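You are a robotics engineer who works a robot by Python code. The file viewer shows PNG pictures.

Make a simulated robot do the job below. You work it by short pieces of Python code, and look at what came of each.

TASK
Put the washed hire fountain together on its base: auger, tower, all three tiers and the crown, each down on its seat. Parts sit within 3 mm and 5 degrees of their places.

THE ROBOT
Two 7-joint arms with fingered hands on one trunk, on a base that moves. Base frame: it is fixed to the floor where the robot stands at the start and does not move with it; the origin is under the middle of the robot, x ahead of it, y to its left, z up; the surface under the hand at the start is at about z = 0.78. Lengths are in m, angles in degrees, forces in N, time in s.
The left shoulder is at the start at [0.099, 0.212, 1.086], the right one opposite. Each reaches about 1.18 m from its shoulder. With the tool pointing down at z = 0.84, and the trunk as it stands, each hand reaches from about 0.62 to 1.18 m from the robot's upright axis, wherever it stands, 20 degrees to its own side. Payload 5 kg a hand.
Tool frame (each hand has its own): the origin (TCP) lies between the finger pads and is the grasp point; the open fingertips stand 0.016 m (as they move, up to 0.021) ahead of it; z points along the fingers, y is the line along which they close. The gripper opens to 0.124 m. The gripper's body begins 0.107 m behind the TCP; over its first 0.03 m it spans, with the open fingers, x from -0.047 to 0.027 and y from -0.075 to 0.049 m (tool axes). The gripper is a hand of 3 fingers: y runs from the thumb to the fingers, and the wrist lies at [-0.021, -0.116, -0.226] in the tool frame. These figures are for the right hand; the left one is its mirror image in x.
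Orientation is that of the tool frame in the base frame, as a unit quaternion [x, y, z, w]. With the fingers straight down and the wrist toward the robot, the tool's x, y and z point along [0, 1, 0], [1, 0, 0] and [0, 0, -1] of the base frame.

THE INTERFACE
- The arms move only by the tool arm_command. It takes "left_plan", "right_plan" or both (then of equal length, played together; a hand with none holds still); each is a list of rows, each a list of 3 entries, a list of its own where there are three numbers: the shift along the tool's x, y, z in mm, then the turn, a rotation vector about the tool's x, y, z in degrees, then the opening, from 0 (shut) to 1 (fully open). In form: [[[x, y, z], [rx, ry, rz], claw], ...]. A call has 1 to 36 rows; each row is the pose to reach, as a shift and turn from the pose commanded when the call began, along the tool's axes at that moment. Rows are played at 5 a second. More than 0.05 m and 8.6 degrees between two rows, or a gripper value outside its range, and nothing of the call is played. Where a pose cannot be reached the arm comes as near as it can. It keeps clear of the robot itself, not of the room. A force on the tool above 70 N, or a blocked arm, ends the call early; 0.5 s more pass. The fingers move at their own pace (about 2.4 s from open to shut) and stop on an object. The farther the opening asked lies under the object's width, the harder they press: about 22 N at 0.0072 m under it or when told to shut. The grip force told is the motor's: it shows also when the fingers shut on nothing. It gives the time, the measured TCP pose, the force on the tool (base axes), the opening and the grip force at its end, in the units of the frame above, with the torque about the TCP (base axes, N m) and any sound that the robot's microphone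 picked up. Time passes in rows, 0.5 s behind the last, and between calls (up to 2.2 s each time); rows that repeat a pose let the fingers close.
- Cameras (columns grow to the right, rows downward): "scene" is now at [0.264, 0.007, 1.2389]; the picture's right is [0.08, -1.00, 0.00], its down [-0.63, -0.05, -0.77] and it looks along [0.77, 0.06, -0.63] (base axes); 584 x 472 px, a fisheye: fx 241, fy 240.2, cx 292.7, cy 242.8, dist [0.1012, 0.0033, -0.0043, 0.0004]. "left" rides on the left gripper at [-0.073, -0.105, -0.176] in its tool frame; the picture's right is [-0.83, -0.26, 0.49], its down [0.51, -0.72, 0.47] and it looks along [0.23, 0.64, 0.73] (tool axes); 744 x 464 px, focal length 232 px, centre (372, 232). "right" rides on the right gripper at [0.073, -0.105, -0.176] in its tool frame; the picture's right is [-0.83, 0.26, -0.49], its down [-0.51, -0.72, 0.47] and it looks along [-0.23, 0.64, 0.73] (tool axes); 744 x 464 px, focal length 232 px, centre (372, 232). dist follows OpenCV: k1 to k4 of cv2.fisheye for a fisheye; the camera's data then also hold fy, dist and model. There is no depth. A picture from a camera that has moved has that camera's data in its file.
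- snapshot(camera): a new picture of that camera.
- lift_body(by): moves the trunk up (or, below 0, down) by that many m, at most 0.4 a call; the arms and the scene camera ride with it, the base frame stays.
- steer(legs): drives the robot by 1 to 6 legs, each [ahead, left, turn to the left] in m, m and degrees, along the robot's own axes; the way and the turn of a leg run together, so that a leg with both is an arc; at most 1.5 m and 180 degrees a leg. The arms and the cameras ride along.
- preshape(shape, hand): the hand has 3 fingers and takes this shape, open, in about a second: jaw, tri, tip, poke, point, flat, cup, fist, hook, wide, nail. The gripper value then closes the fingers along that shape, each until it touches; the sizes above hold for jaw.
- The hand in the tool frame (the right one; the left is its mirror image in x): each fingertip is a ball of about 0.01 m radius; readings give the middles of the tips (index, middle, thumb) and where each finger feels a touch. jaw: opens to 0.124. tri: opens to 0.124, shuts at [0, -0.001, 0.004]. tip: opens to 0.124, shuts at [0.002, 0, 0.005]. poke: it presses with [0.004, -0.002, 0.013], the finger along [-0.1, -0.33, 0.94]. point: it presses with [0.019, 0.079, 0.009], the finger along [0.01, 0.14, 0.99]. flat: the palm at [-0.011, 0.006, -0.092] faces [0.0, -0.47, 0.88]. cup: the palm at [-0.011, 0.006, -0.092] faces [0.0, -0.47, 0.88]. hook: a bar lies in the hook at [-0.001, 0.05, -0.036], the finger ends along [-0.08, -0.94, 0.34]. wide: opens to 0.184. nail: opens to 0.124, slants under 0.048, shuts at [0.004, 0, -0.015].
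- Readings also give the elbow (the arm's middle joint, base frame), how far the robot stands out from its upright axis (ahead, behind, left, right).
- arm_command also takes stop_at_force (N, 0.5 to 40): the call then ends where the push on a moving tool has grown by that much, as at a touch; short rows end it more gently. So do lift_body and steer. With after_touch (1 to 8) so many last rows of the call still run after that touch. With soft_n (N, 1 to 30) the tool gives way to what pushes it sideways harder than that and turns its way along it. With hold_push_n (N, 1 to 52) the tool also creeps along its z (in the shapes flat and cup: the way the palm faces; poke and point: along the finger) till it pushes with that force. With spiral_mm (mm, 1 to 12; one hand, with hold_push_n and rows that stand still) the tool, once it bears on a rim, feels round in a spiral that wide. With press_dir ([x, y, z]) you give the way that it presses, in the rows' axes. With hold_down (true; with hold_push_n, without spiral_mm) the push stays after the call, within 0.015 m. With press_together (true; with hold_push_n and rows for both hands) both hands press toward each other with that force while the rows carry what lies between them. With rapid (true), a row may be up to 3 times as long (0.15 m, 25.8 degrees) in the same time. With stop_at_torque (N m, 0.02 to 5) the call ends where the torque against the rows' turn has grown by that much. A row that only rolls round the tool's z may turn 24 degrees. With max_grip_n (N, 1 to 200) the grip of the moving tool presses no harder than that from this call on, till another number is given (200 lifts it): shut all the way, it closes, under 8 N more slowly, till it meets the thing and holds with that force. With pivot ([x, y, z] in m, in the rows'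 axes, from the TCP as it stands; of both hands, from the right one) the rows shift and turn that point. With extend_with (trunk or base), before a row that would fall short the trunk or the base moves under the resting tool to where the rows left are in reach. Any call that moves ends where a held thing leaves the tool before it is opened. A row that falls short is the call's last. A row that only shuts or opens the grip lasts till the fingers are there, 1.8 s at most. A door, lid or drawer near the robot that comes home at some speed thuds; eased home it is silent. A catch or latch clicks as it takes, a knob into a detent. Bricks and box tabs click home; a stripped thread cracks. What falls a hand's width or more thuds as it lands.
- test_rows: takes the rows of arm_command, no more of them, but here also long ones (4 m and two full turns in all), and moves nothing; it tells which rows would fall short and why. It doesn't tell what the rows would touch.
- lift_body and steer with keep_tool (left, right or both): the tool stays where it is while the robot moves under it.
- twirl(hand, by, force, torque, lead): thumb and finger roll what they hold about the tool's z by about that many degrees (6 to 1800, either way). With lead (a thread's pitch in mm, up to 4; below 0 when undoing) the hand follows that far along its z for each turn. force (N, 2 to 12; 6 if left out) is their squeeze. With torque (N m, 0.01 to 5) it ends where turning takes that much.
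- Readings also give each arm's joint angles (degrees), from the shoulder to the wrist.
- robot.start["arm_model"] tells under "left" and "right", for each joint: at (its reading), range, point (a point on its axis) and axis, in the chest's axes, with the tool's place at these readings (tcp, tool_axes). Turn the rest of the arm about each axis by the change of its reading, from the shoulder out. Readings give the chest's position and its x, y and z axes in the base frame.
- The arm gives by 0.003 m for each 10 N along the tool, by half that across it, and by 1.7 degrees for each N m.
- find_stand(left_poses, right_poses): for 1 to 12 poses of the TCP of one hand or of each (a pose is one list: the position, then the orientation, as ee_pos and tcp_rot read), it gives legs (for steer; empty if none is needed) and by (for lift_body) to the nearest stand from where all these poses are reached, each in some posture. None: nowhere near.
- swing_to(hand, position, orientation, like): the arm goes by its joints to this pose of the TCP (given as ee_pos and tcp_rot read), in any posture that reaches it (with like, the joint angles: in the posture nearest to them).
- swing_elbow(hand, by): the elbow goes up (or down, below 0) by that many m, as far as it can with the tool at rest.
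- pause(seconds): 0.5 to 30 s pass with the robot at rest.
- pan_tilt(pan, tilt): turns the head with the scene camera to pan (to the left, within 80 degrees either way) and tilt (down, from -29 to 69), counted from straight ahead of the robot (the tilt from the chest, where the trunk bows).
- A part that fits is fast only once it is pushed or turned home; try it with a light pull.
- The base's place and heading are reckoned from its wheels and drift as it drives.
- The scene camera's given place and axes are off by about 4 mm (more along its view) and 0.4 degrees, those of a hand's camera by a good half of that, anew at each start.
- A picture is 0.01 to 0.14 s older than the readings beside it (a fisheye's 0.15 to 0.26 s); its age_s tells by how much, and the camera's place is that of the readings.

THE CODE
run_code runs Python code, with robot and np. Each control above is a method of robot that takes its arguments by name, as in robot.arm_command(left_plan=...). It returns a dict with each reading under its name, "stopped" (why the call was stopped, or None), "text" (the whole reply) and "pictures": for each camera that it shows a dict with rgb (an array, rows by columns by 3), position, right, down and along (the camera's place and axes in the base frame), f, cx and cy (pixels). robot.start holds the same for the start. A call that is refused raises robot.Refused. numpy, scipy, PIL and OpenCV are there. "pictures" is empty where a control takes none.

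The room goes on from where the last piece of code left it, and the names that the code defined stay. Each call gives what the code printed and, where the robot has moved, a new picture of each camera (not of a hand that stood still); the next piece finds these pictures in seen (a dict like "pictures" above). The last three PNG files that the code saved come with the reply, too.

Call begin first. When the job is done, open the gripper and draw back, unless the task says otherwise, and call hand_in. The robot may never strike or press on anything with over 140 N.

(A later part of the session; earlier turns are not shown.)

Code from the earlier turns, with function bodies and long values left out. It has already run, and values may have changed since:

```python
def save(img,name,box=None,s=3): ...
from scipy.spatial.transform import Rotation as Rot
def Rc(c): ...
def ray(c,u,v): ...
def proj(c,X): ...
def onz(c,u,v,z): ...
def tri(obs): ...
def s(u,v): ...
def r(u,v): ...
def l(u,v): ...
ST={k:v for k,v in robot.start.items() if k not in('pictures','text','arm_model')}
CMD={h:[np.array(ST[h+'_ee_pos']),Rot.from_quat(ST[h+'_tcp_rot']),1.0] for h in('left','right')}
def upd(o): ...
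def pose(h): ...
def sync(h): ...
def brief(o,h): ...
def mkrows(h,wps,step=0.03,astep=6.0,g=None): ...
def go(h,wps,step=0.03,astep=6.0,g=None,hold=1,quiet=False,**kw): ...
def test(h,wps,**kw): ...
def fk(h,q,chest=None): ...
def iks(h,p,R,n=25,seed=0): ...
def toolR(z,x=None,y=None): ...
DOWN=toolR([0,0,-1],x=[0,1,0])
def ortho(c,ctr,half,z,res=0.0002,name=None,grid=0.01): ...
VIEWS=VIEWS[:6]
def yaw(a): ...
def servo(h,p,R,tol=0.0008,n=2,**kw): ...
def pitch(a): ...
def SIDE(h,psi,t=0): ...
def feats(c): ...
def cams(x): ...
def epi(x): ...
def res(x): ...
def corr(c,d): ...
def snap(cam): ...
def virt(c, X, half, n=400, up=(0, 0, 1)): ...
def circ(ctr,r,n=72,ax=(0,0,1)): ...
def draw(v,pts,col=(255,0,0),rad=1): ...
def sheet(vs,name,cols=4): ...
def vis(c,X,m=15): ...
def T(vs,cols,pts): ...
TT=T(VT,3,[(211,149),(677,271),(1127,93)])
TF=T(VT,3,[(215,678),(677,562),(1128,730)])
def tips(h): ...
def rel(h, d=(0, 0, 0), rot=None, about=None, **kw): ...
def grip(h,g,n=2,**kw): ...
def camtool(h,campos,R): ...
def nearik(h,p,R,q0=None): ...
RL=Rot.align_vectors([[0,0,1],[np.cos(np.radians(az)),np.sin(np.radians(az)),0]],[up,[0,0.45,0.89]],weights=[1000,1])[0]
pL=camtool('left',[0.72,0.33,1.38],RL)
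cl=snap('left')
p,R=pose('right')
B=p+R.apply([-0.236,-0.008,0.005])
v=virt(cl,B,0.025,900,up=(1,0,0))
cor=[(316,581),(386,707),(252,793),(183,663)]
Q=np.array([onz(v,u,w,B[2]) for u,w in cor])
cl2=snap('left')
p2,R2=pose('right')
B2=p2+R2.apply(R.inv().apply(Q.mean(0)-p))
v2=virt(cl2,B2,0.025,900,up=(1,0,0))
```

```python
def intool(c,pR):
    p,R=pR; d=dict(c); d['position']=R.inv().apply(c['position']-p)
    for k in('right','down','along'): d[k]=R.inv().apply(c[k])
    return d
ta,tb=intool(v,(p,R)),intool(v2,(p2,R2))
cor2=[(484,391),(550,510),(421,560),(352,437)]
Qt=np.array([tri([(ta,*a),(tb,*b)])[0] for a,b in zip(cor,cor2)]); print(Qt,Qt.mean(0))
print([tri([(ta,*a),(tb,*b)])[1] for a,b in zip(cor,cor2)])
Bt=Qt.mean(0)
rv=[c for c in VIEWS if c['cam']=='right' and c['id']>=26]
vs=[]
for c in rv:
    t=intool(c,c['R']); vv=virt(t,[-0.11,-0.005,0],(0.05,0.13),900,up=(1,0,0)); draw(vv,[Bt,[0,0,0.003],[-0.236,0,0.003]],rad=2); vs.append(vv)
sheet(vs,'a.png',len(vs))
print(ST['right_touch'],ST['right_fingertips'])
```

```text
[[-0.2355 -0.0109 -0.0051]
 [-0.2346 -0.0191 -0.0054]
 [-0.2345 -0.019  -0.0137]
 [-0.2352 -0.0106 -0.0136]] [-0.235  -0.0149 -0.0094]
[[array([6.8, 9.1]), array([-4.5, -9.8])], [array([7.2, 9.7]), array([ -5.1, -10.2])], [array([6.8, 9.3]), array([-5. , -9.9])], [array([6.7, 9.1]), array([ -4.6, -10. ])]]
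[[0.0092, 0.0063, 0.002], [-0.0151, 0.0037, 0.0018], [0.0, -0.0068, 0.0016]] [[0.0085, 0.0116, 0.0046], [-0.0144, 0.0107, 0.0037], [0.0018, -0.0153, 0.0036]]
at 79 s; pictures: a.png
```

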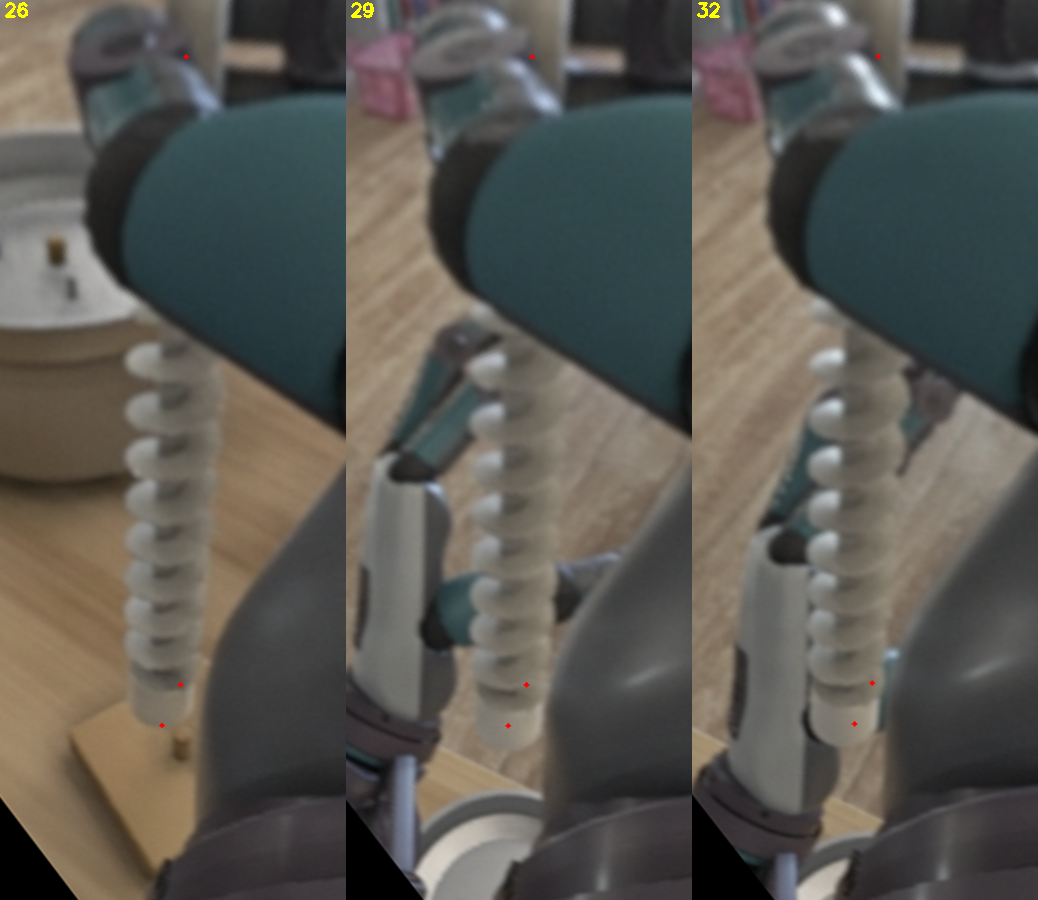

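```python
go('right',[([0.76,0.12,1.71],SIDE('right',60)),([0.78,0.06,1.45],SIDE('right',62))],step=0.025,hold=2)
go('left',[([0.90,0.50,1.35],DOWN)],hold=2)
o=upd(robot.lift_body(by=-0.11)); sync('left');sync('right'); brief(o,'left');brief(o,'right')
o=upd(robot.swing_elbow(hand='left',by=0.15)); brief(o,'left')
```

```text
right t 84.2 stop None p [0.7802, 0.058, 1.4509] q [0.607, 0.363, 0.607, -0.363] F [-0.4, -0.2, 0.1] T [-0.02, -0.02, -0.01] w 0.0072 gf 15.1 elb [0.3792, -0.4607, 1.561] J [134.1, 35.3, -120.4, 113.3, 1.6, -45.9, -153.4]
left t 88.5 stop None p [0.8988, 0.5004, 1.3485] q [0.704, 0.71, -0.001, 0.002] F [0.7, 0.3, -0.2] T [0.0, -0.01, 0.02] w 0.1241 gf 0.0 elb [0.4194, 0.48, 1.3285] J [92.4, 36.0, -26.6, 55.1, 43.5, -90.7, -1.9]
left t 90.4 stop None p [0.8967, 0.5002, 1.2401] q [0.705, 0.709, 0.001, 0.002] F [-0.4, -1.1, -0.3] T [0.01, 0.03, -0.02] w 0.1241 gf 0.1 elb [0.4634, 0.4782, 1.1609] J [101.1, 35.2, -14.1, 66.9, 37.0, -99.9, -2.2]
right t 90.4 stop None p [0.7787, 0.0603, 1.3415] q [0.606, 0.363, 0.607, -0.363] F [-0.6, -0.3, -0.6] T [0.02, -0.01, -0.02] w 0.0067 gf 15.2 elb [0.4274, -0.4966, 1.3921] J [142.4, 40.5, -108.7, 120.3, 6.7, -51.2, -166.0]
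left t 92.9 stop None p [0.8992, 0.5011, 1.2404] q [0.705, 0.709, 0.001, 0.002] F [-0.4, 0.1, -0.4] T [0.05, -0.03, -0.02] w 0.1241 gf 0.1 elb [0.3732, 0.5784, 1.3111] J [128.1, 54.1, -78.9, 66.7, 79.9, -74.8, 12.9]
at 93 s; pictures: scene, right, left
```

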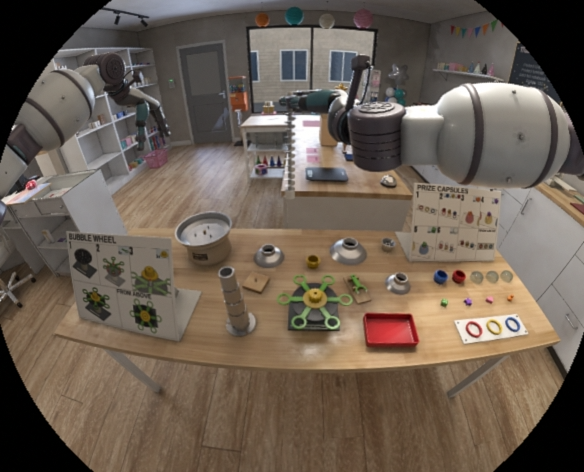

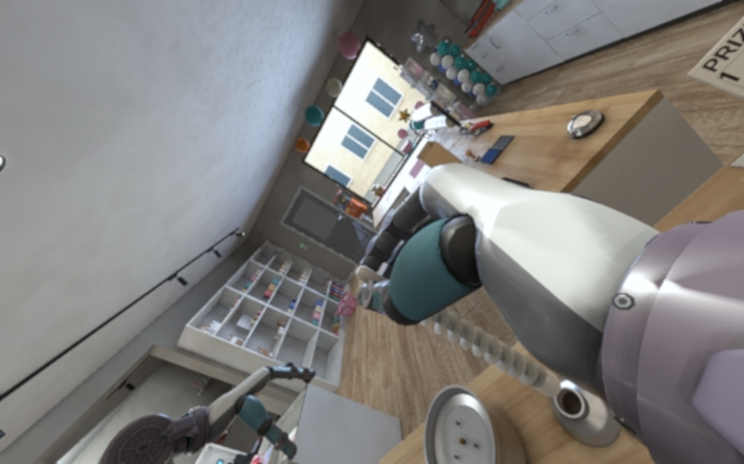

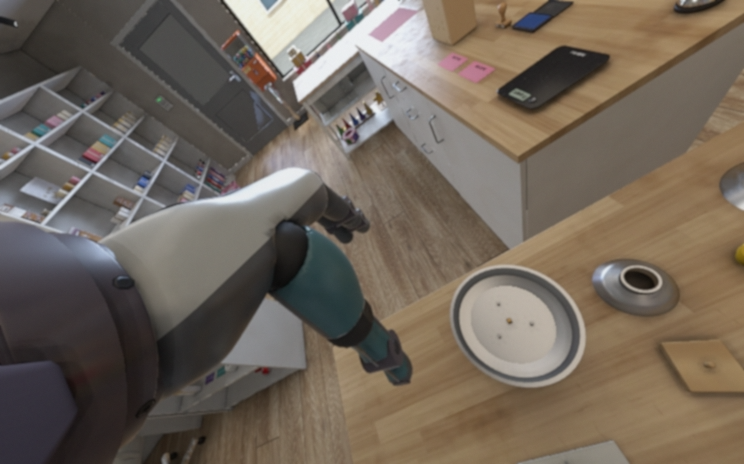

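```python
sync('left')
go('left',[([0.92,0.60,1.05],DOWN)],hold=1)
go('left',[([0.92,0.60,0.925],DOWN)],hold=3)
print(fk('left',ST['left_joint angles'])[2][3:6])
PEG=np.array([0.891,0.3958,0.888])
ax=np.array([0,0,0.002])-Bt
RI=Rot.align_vectors([[0,0,1],[np.cos(np.radians(89.3)),np.sin(np.radians(89.3)),0]],[ax/np.linalg.norm(ax),[-0.04,-0.024,1]],weights=[1000,1])[0]
pI=PEG-RI.apply(Bt); print(pI)
test('right',[([0.85,0.22,1.22],RI),(pI+[0,0,0.08],RI),(pI+[0,0,-0.02],RI)])
```

```text
!! off by 0.0042 0.29

left t 95.3 stop None p [0.9232, 0.5985, 1.0478] q [0.706, 0.709, -0.001, 0.001] F [-0.3, 0.0, 0.7] T [-0.01, 0.0, 0.02] w 0.1241 gf 0.1 elb [0.37, 0.5915, 1.2328] J [113.5, 56.1, -79.2, 57.2, 83.6, -58.7, 0.9]
left t 96.9 stop None p [0.9168, 0.5996, 0.9251] q [0.709, 0.705, -0.001, -0.001] F [0.3, -0.5, -0.3] T [0.03, -0.04, 0.04] w 0.1241 gf 0.0 elb [0.3615, 0.5861, 1.184] J [104.3, 56.1, -79.5, 56.9, 84.1, -49.3, 0.1]
[[0.3607 0.589  1.1858]
 [0.5017 0.6238 1.1728]
 [0.8013 0.6219 1.1531]]
[0.8909 0.3938 1.1236]
every row is in reach
right fingertips at the last pose, as now bent (base frame): [[0.902, 0.397, 1.112], [0.902, 0.398, 1.087], [0.875, 0.397, 1.102]]
at 97 s; pictures: scene, left
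```

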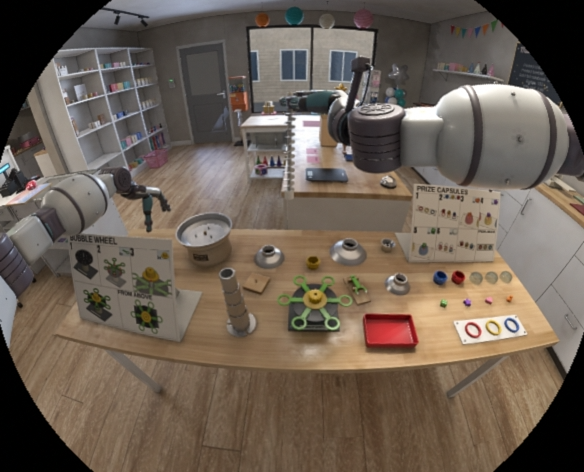

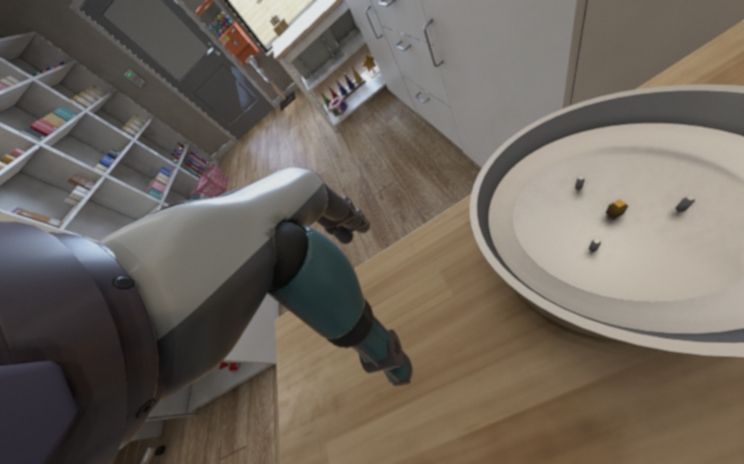

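```python
cl0=snap('left')
sync('right')
go('right',[([0.85,0.22,1.22],RI),(pI+[0,0,0.07],RI)],step=0.02,hold=2)
sync('right')
go('right',[(pI+[0,0,0.02],RI)],step=0.01,hold=3)
def look(X,half=0.03,cams=('left','right'),pts=(),n=700,name='a.png',extra=()):
    cs=list(extra)+[snap(k) for k in cams]
    vs=[virt(c,X,half,n) for c in cs]
    for v in vs:
        for q,col in pts: draw(v,q,col,1)
    sheet(vs,name,len(vs)); return vs
p,R=pose('right'); Bw=p+R.apply(Bt); print(Bw)
vs=look(PEG+[0,0,0.005],0.035,pts=[([PEG],(0,255,0)),(circ(Bw,0.0115,36),(255,0,0))],n=600,extra=[cl0])
```

```text
right t 102.0 stop None p [0.8889, 0.396, 1.1929] q [0.481, 0.493, 0.536, -0.488] F [-0.2, 1.1, -0.5] T [0.0, 0.04, 0.0] w 0.0063 gf 14.7 elb [0.5491, -0.2066, 1.2074] J [113.7, 3.6, -96.4, 68.4, -40.3, -18.3, -141.1]
right t 104.0 stop None p [0.8918, 0.3924, 1.1421] q [0.483, 0.497, 0.534, -0.485] F [0.2, 0.4, -0.8] T [0.0, 0.05, 0.0] w 0.0063 gf 15.1 elb [0.5475, -0.2026, 1.1654] J [108.3, 3.4, -93.9, 66.6, -47.9, -17.3, -139.5]
[0.8915 0.3924 0.9065]
at 104 s; pictures: scene, right, a.png
```

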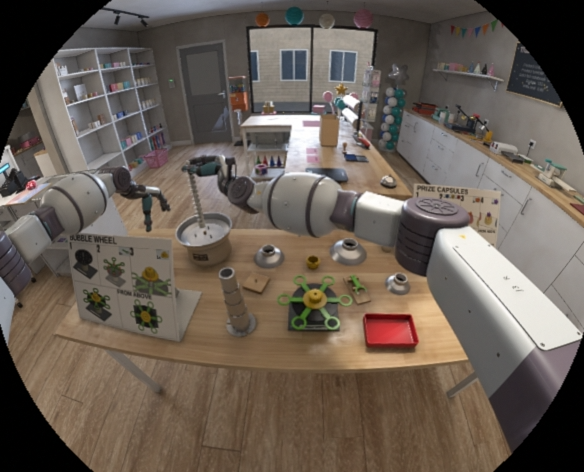

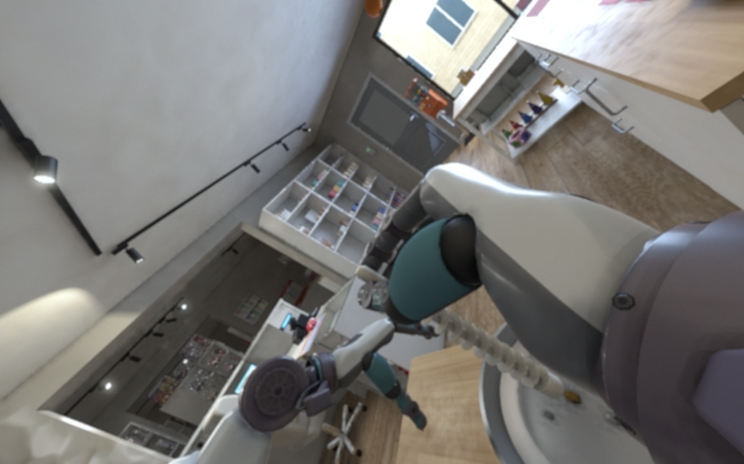

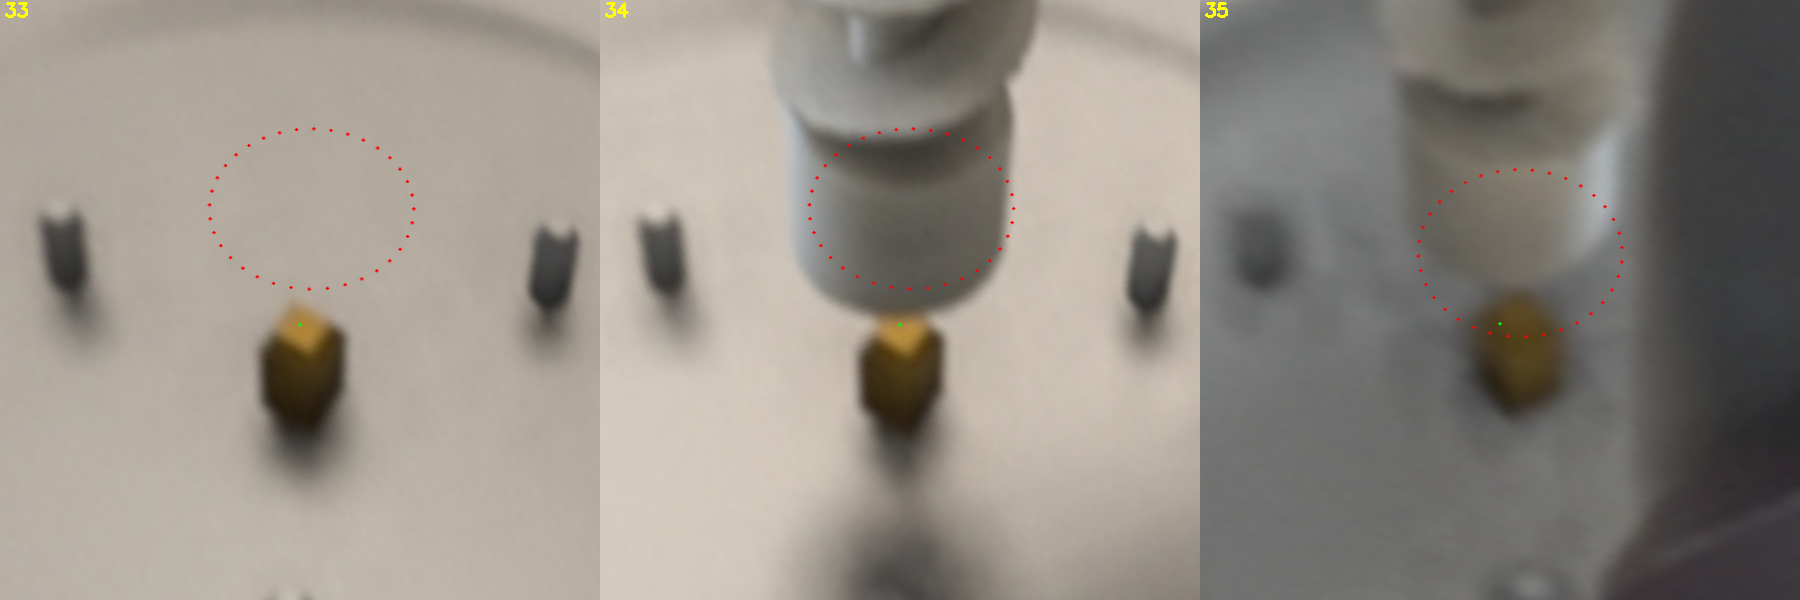

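```python
rel('right',[0.0002,-0.0006,-0.014],step=0.004,hold=3,stop_at_force=3)
p,R=pose('right'); Bw=p+R.apply(Bt); print(Bw)
vs=look(PEG,0.025,pts=[([PEG],(0,255,0)),(circ([PEG[0],PEG[1],Bw[2]],0.0119,36),(255,0,0))],n=800)
```

```text
right t 105.5 stop None p [0.8913, 0.3937, 1.1296] q [0.481, 0.498, 0.535, -0.484] F [0.5, 0.7, 0.9] T [0.02, 0.02, -0.02] w 0.0063 gf 14.9 elb [0.5434, -0.202, 1.1541] J [106.7, 3.2, -93.0, 65.9, -50.3, -17.0, -138.8]
[0.8922 0.3939 0.894 ]
at 106 s; pictures: scene, right, a.png
```

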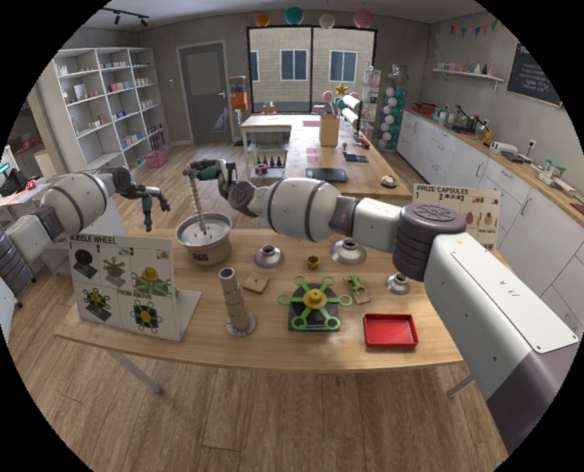

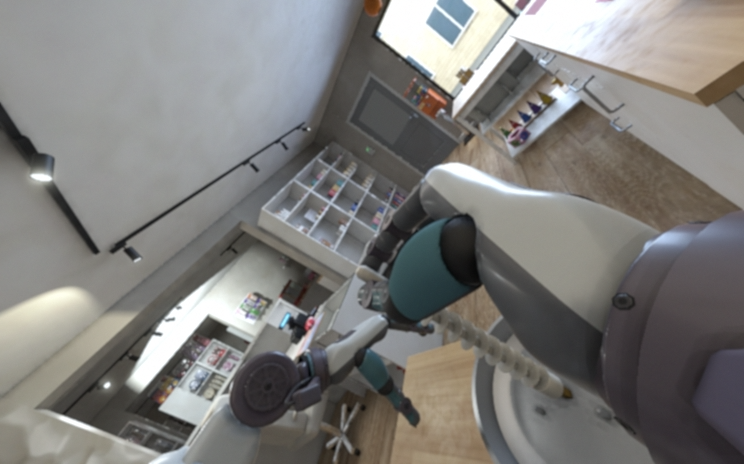

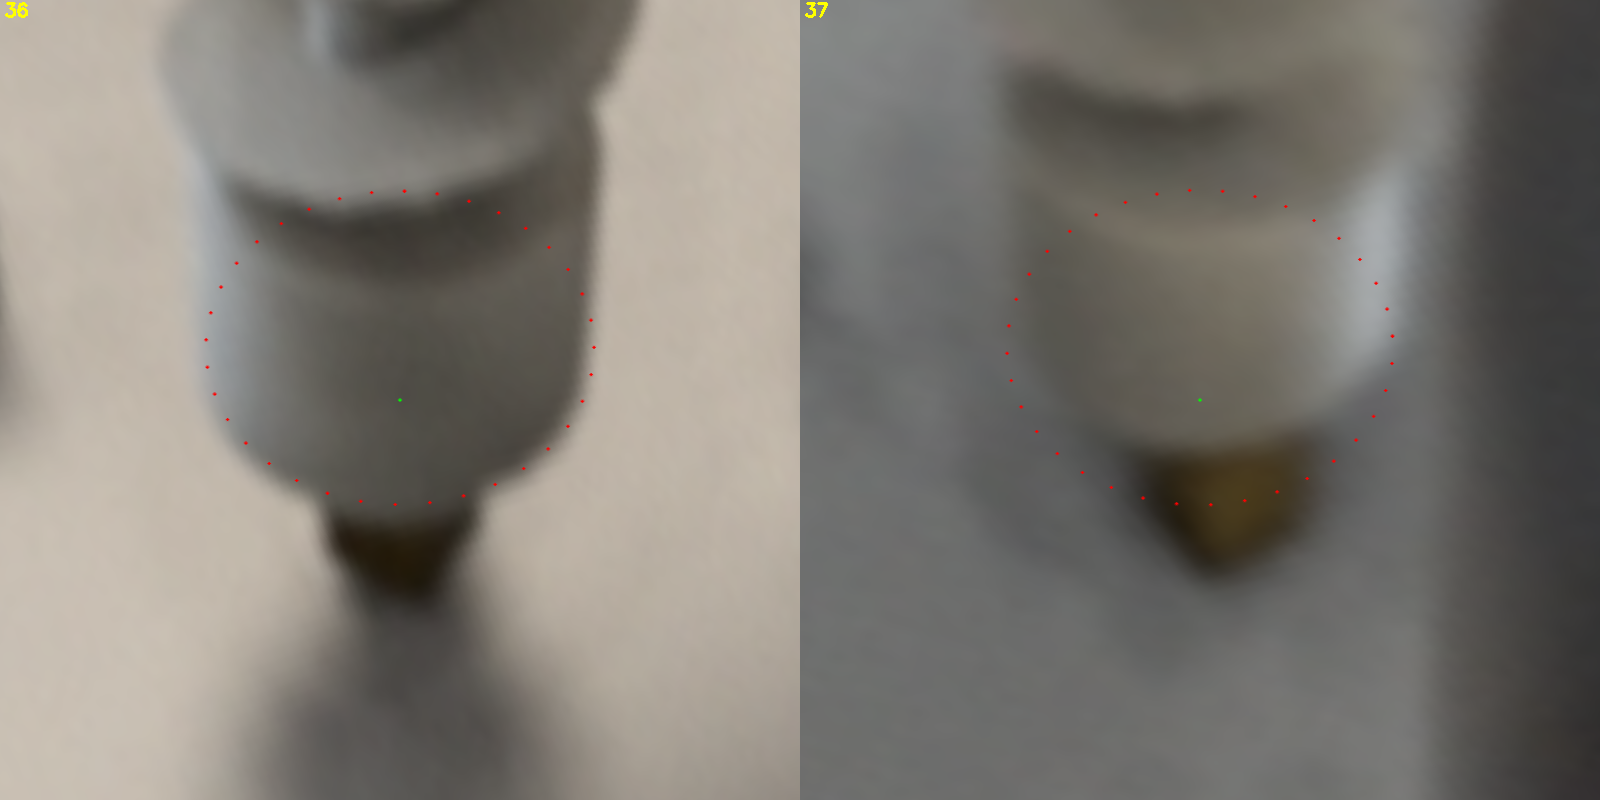

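```python
rel('right',[0.0003,-0.0012,-0.003],step=0.002,hold=3,stop_at_force=3)
p,R=pose('right'); Bw=p+R.apply(Bt); print(Bw)
vs=look(PEG,0.025,pts=[([PEG],(0,255,0)),(circ([PEG[0],PEG[1],Bw[2]],0.0119,36),(255,0,0))],n=800)
```

```text
right t 106.7 stop None p [0.893, 0.391, 1.1254] q [0.482, 0.497, 0.535, -0.485] F [0.4, -0.3, -0.1] T [-0.01, 0.01, 0.01] w 0.0063 gf 15.4 elb [0.543, -0.2037, 1.1496] J [106.3, 3.3, -92.7, 65.9, -51.1, -16.8, -138.5]
[0.8932 0.3915 0.8898]
at 107 s; pictures: scene, right, a.png
```

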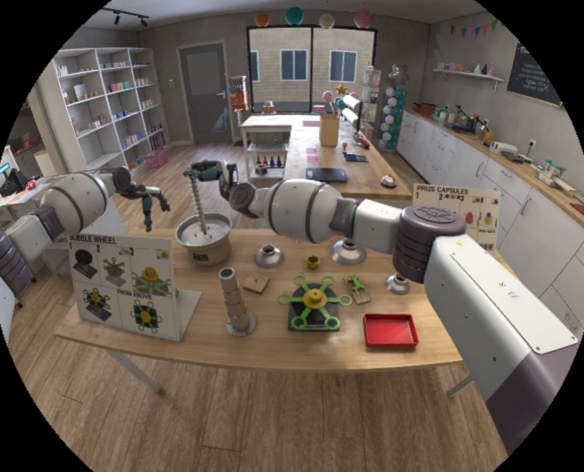

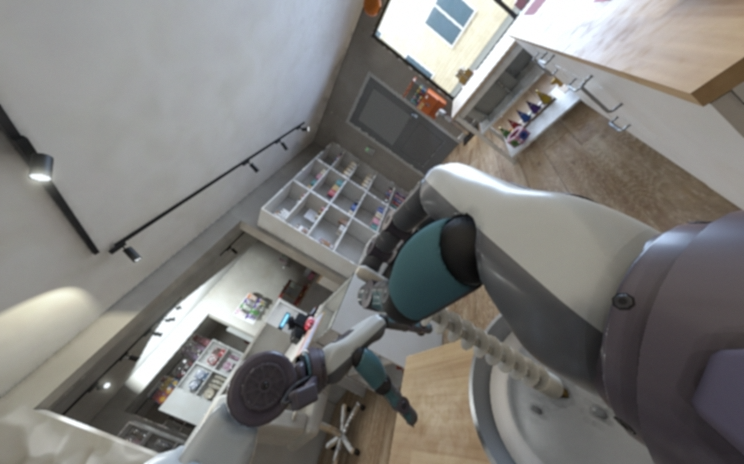

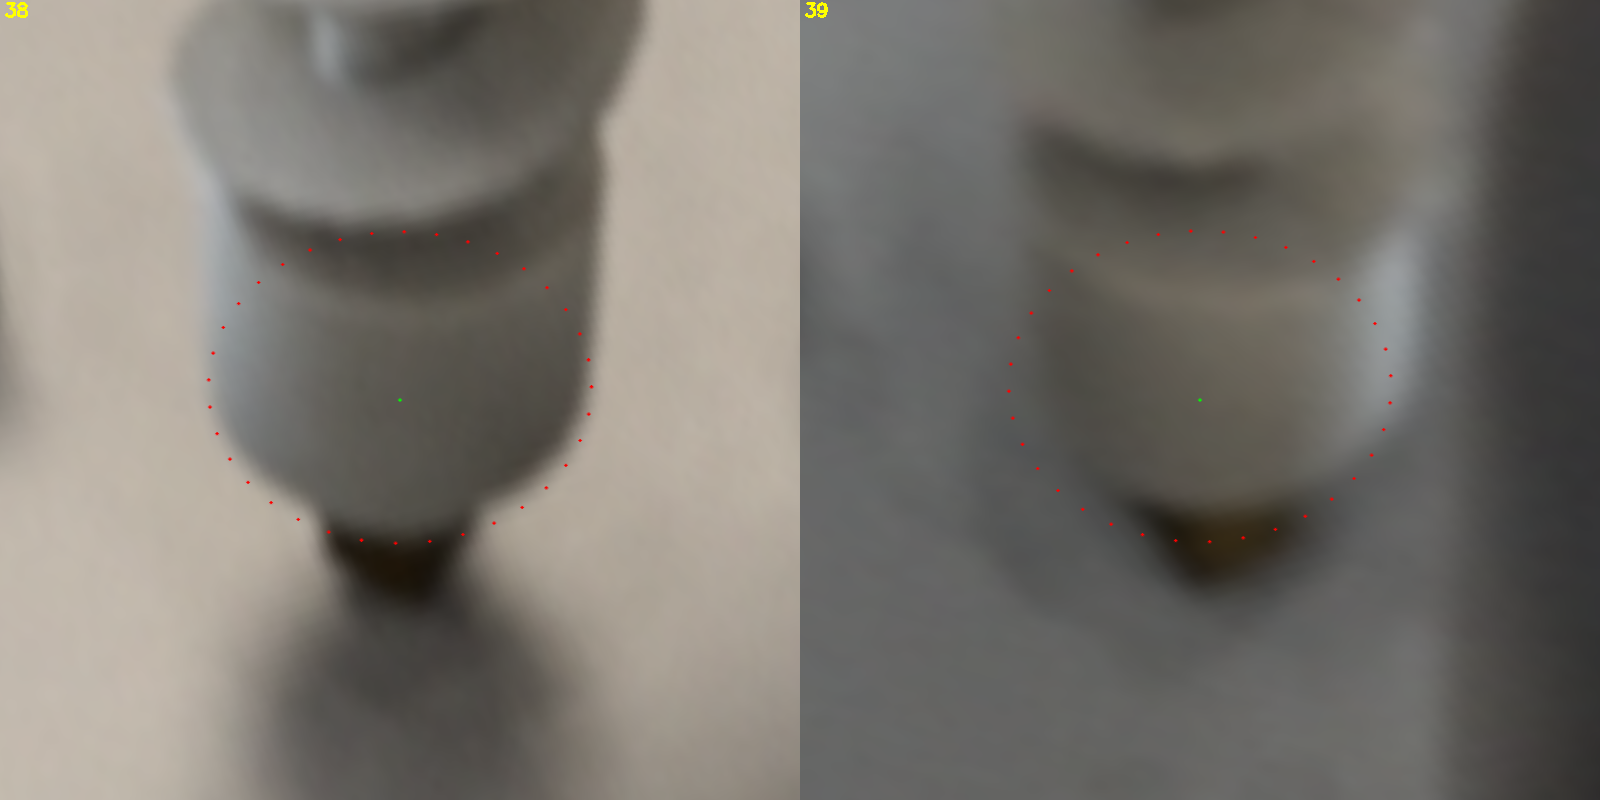

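```python
o=rel('right',[0,0,-0.022],step=0.0015,hold=2,stop_at_force=3)
p,R=pose('right'); Bw=p+R.apply(Bt); print(Bw)
o=upd(robot.pause(seconds=1)); print(ST['right_mean force'],ST['right_touch'])
vs=look(PEG-[0,0,0.01],0.025,pts=[(circ([PEG[0],PEG[1],0.871],0.0119,36),(255,0,0))],n=800)
```

```text
right t 110.3 stop None p [0.8906, 0.3922, 1.1063] q [0.482, 0.496, 0.535, -0.485] F [-0.7, -0.1, 2.8] T [0.0, 0.02, 0.01] w 0.0064 gf 15.0 elb [0.5375, -0.2009, 1.1273] J [103.6, 3.0, -91.0, 64.8, -55.6, -16.2, -137.0]
[0.8906 0.3929 0.8707]
[0.1, 0.2, 2.63] [[0.0094, 0.006, 0.0036], [-0.0157, 0.0044, 0.0023], [0.0008, -0.0067, 0.0018]]
at 111 s; pictures: scene, right, a.png
```

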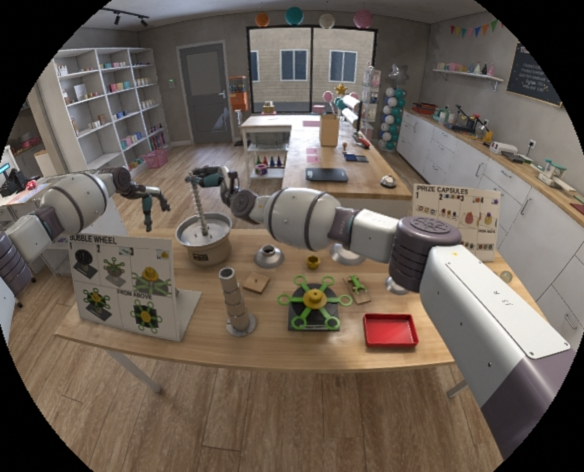

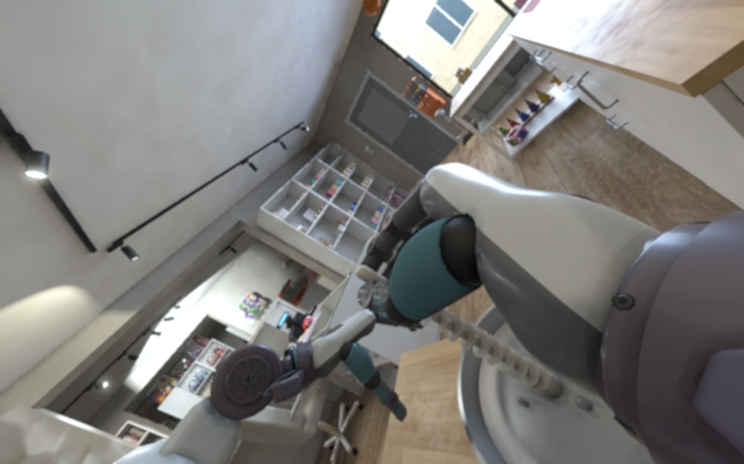

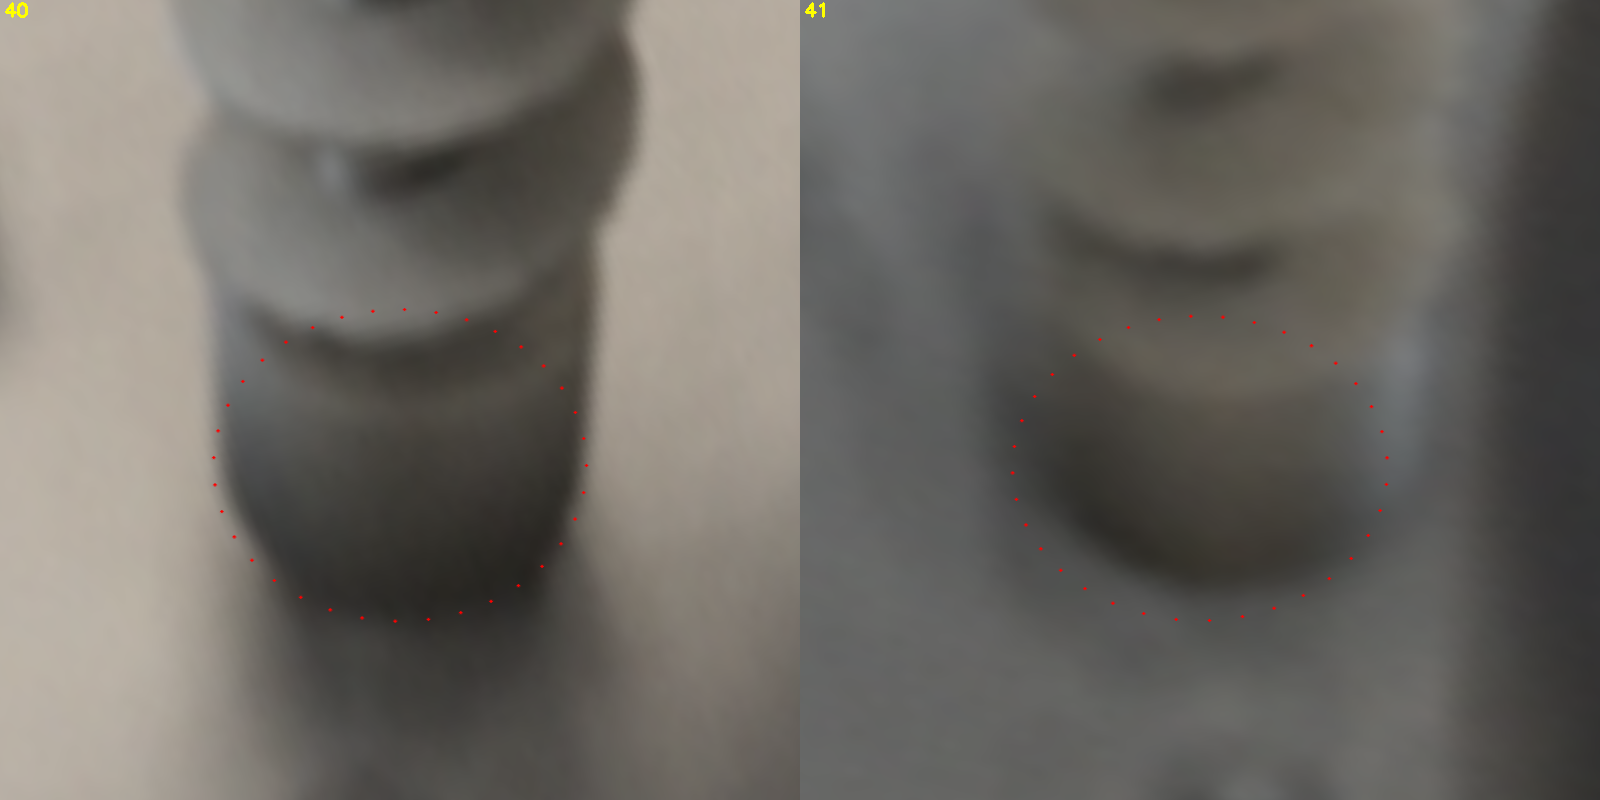

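```python
o=upd(robot.arm_command(right_plan=[[[0,0,0],[0,0,0],g] for g in (0.05,0.08,0.12,0.2,0.35,0.5,0.5)])); CMD['right'][2]=0.5; brief(o,'right')
p,R=pose('right'); z=R.apply([0,0,1])
rel('right',-0.07*z+[0,0,0.005],step=0.02,hold=3)
cl=snap('left');cr=snap('right');cs=snap('scene')
vs=[virt(c,[0.891,0.396,1.0],(0.06,0.15),900) for c in (cl,cr,cs)]
for v in vs: draw(v,[[0.891,0.3958,z] for z in np.linspace(0.871,1.1265,12)],rad=2)
sheet(vs,'a.png',3)
# tower slots
vs=[]
for i in (0,3,4,14,15,20,23):
    c=VIEWS[i]; im=ortho(c,TF,0.055,0.784,0.00025); vs.append(dict(rgb=im,id=i))
sheet(vs,'b.png',4)
```

```text
right t 114.9 stop None p [0.8917, 0.3907, 1.1043] q [0.482, 0.497, 0.535, -0.485] F [0.1, -1.0, -0.3] T [-0.02, 0.04, -0.02] w 0.0598 gf 0.1 elb [0.539, -0.204, 1.1293] J [103.6, 3.0, -91.1, 64.8, -55.6, -16.2, -137.0]
right t 116.4 stop None p [0.8899, 0.3228, 1.1068] q [0.482, 0.497, 0.534, -0.485] F [0.9, -0.4, -0.4] T [0.02, 0.02, -0.02] w 0.0598 gf 0.1 elb [0.5383, -0.2692, 1.1317] J [103.7, 11.3, -90.9, 72.9, -55.9, -15.9, -136.8]
at 116 s; pictures: scene, right, a.png, b.png
```

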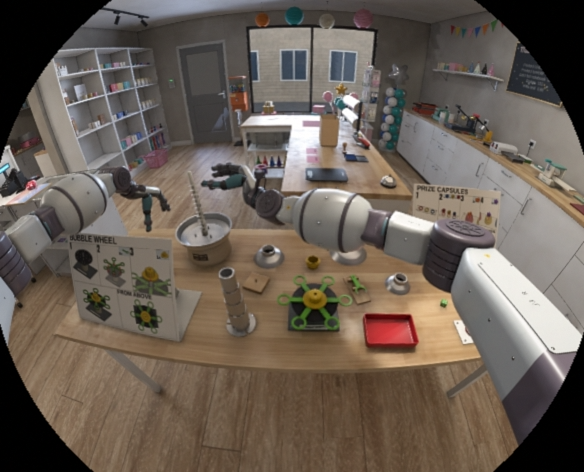

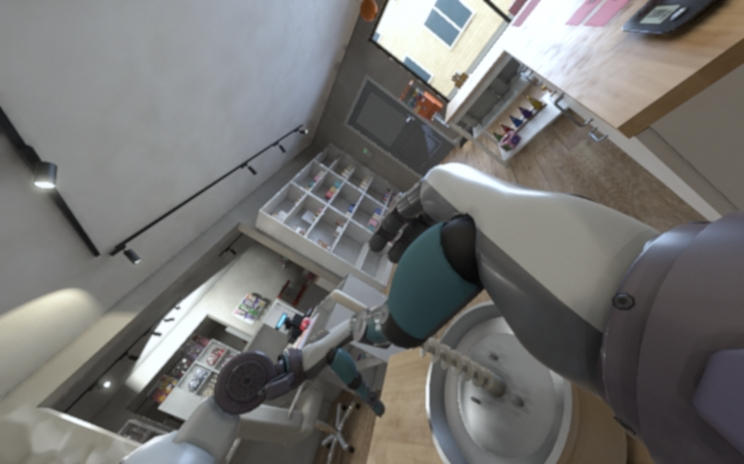

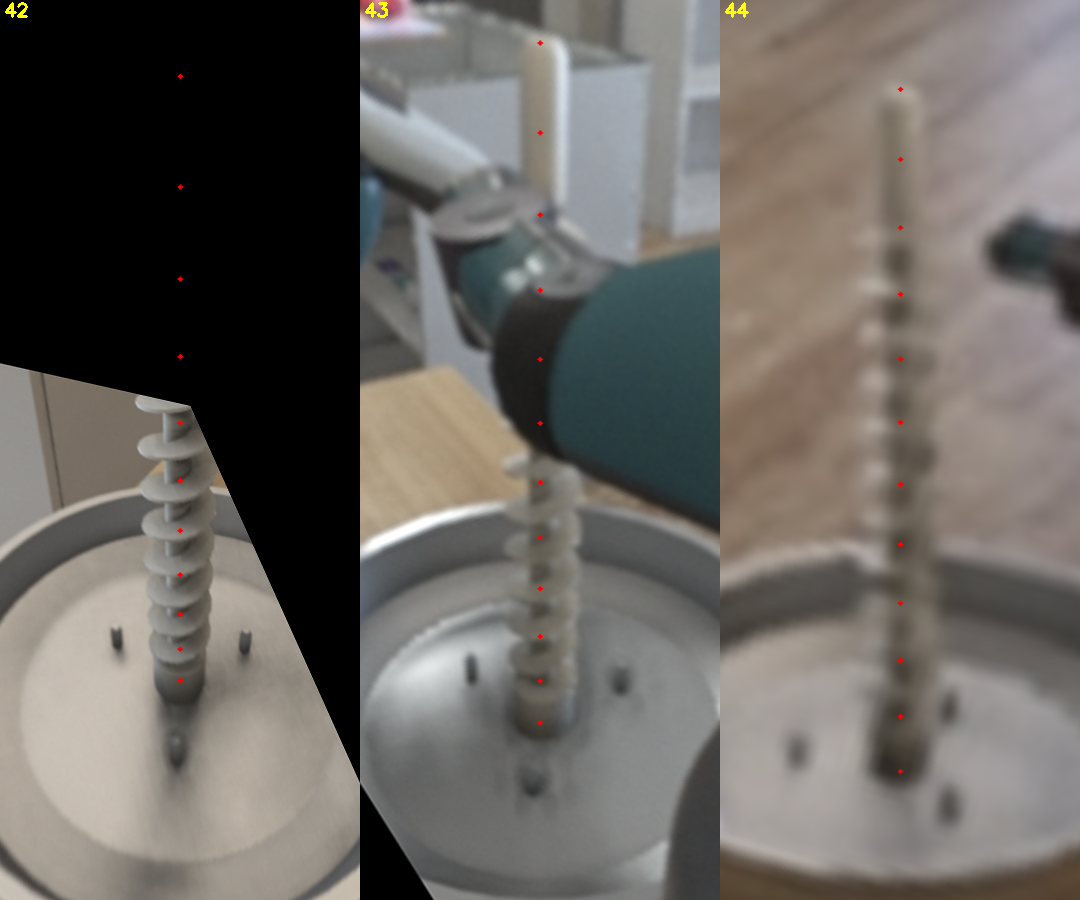

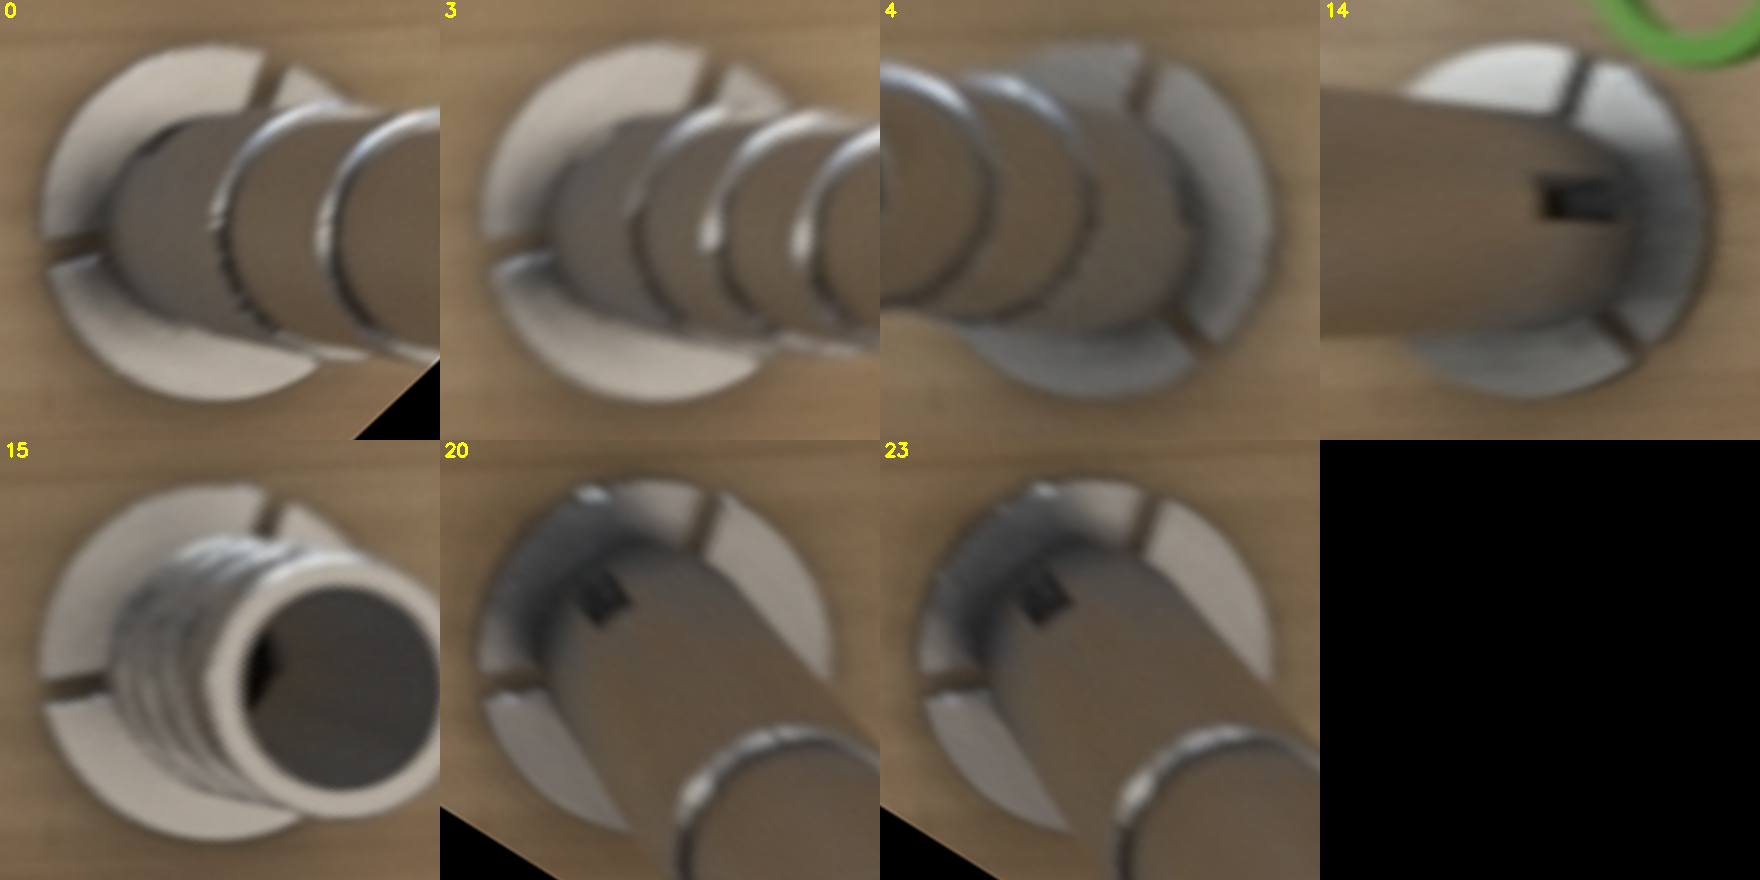

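```python
TG=np.array([0.586,0.1948,0.979]); RT=SIDE('right',68); zT=RT.apply([0,0,1])
sync('right')
test('right',[([0.80,0.14,1.12],RT),([0.56,0.08,1.08],RT),(TG-0.09*zT,RT),(TG,RT),(TG+[0,0,0.2],RT),([0.8,0.3,1.36],SIDE('right',87.5)),([0.891,0.396,1.36],SIDE('right',87.5)),([0.891,0.396,1.06],SIDE('right',87.5))])
go('right',[([0.80,0.14,1.12],RT,0.7),([0.58,0.08,1.08],RT)],hold=2)
print(fk('right',ST['right_joint angles'])[2][3:6])
```

```text
every row is in reach
right fingertips at the last pose, as now bent (base frame): [[0.932, 0.398, 1.069], [0.932, 0.398, 1.044], [0.849, 0.401, 1.059]]
right t 120.3 stop None p [0.5796, 0.0765, 1.0794] q [0.584, 0.393, 0.589, -0.397] F [0.3, -0.3, 0.1] T [0.01, 0.01, 0.04] w 0.087 gf 0.0 elb [0.4469, -0.5033, 1.1966] J [111.7, 41.6, -116.9, 139.1, -32.0, -72.2, -162.6]
[[ 0.446  -0.5052  1.1941]
 [ 0.4497 -0.3702  1.1395]
 [ 0.3888 -0.0883  1.0556]]
at 120 s; pictures: scene, right
```

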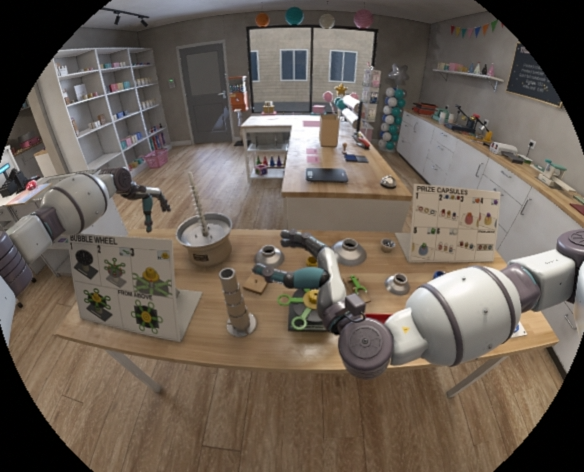

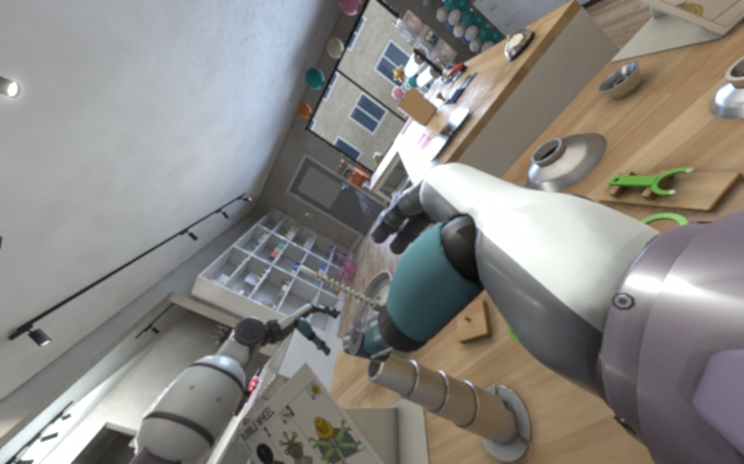

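```python
snap('right')
sync('right')
go('right',[(TG-0.07*zT+[0,0,0.03],RT),(TG-0.05*zT,RT)],step=0.02,hold=3)
snap('right')
sync('right')
go('right',[(TG-0.003*zT,RT)],step=0.012,hold=3,stop_at_force=4)
p,R=pose('right'); print(R.inv().apply(TG-p),np.degrees((R*RT.inv()).as_rotvec()))
vs=look(TG,0.07,cams=('right','scene'),pts=[(circ(TT,0.02,36),(255,0,0)),(tips('right'),(0,255,0))])
```

```text
right t 122.4 stop None p [0.566, 0.1509, 0.9771] q [0.585, 0.397, 0.587, -0.394] F [0.0, -0.7, -0.4] T [0.04, 0.01, -0.01] w 0.087 gf 0.1 elb [0.4816, -0.4195, 1.1116] J [101.3, 29.1, -119.2, 128.9, -39.0, -78.6, -161.9]
right t 125.0 stop None p [0.5867, 0.1914, 0.9793] q [0.588, 0.396, 0.584, -0.396] F [-0.7, -0.7, 0.6] T [-0.04, 0.02, -0.02] w 0.087 gf 0.1 elb [0.5027, -0.382, 1.108] J [101.9, 24.2, -116.8, 124.9, -34.8, -78.3, -162.3]
[-0.0003 -0.0019  0.0029] [-0.1812  0.2686  0.0991]
at 125 s; pictures: scene, right, a.png
```

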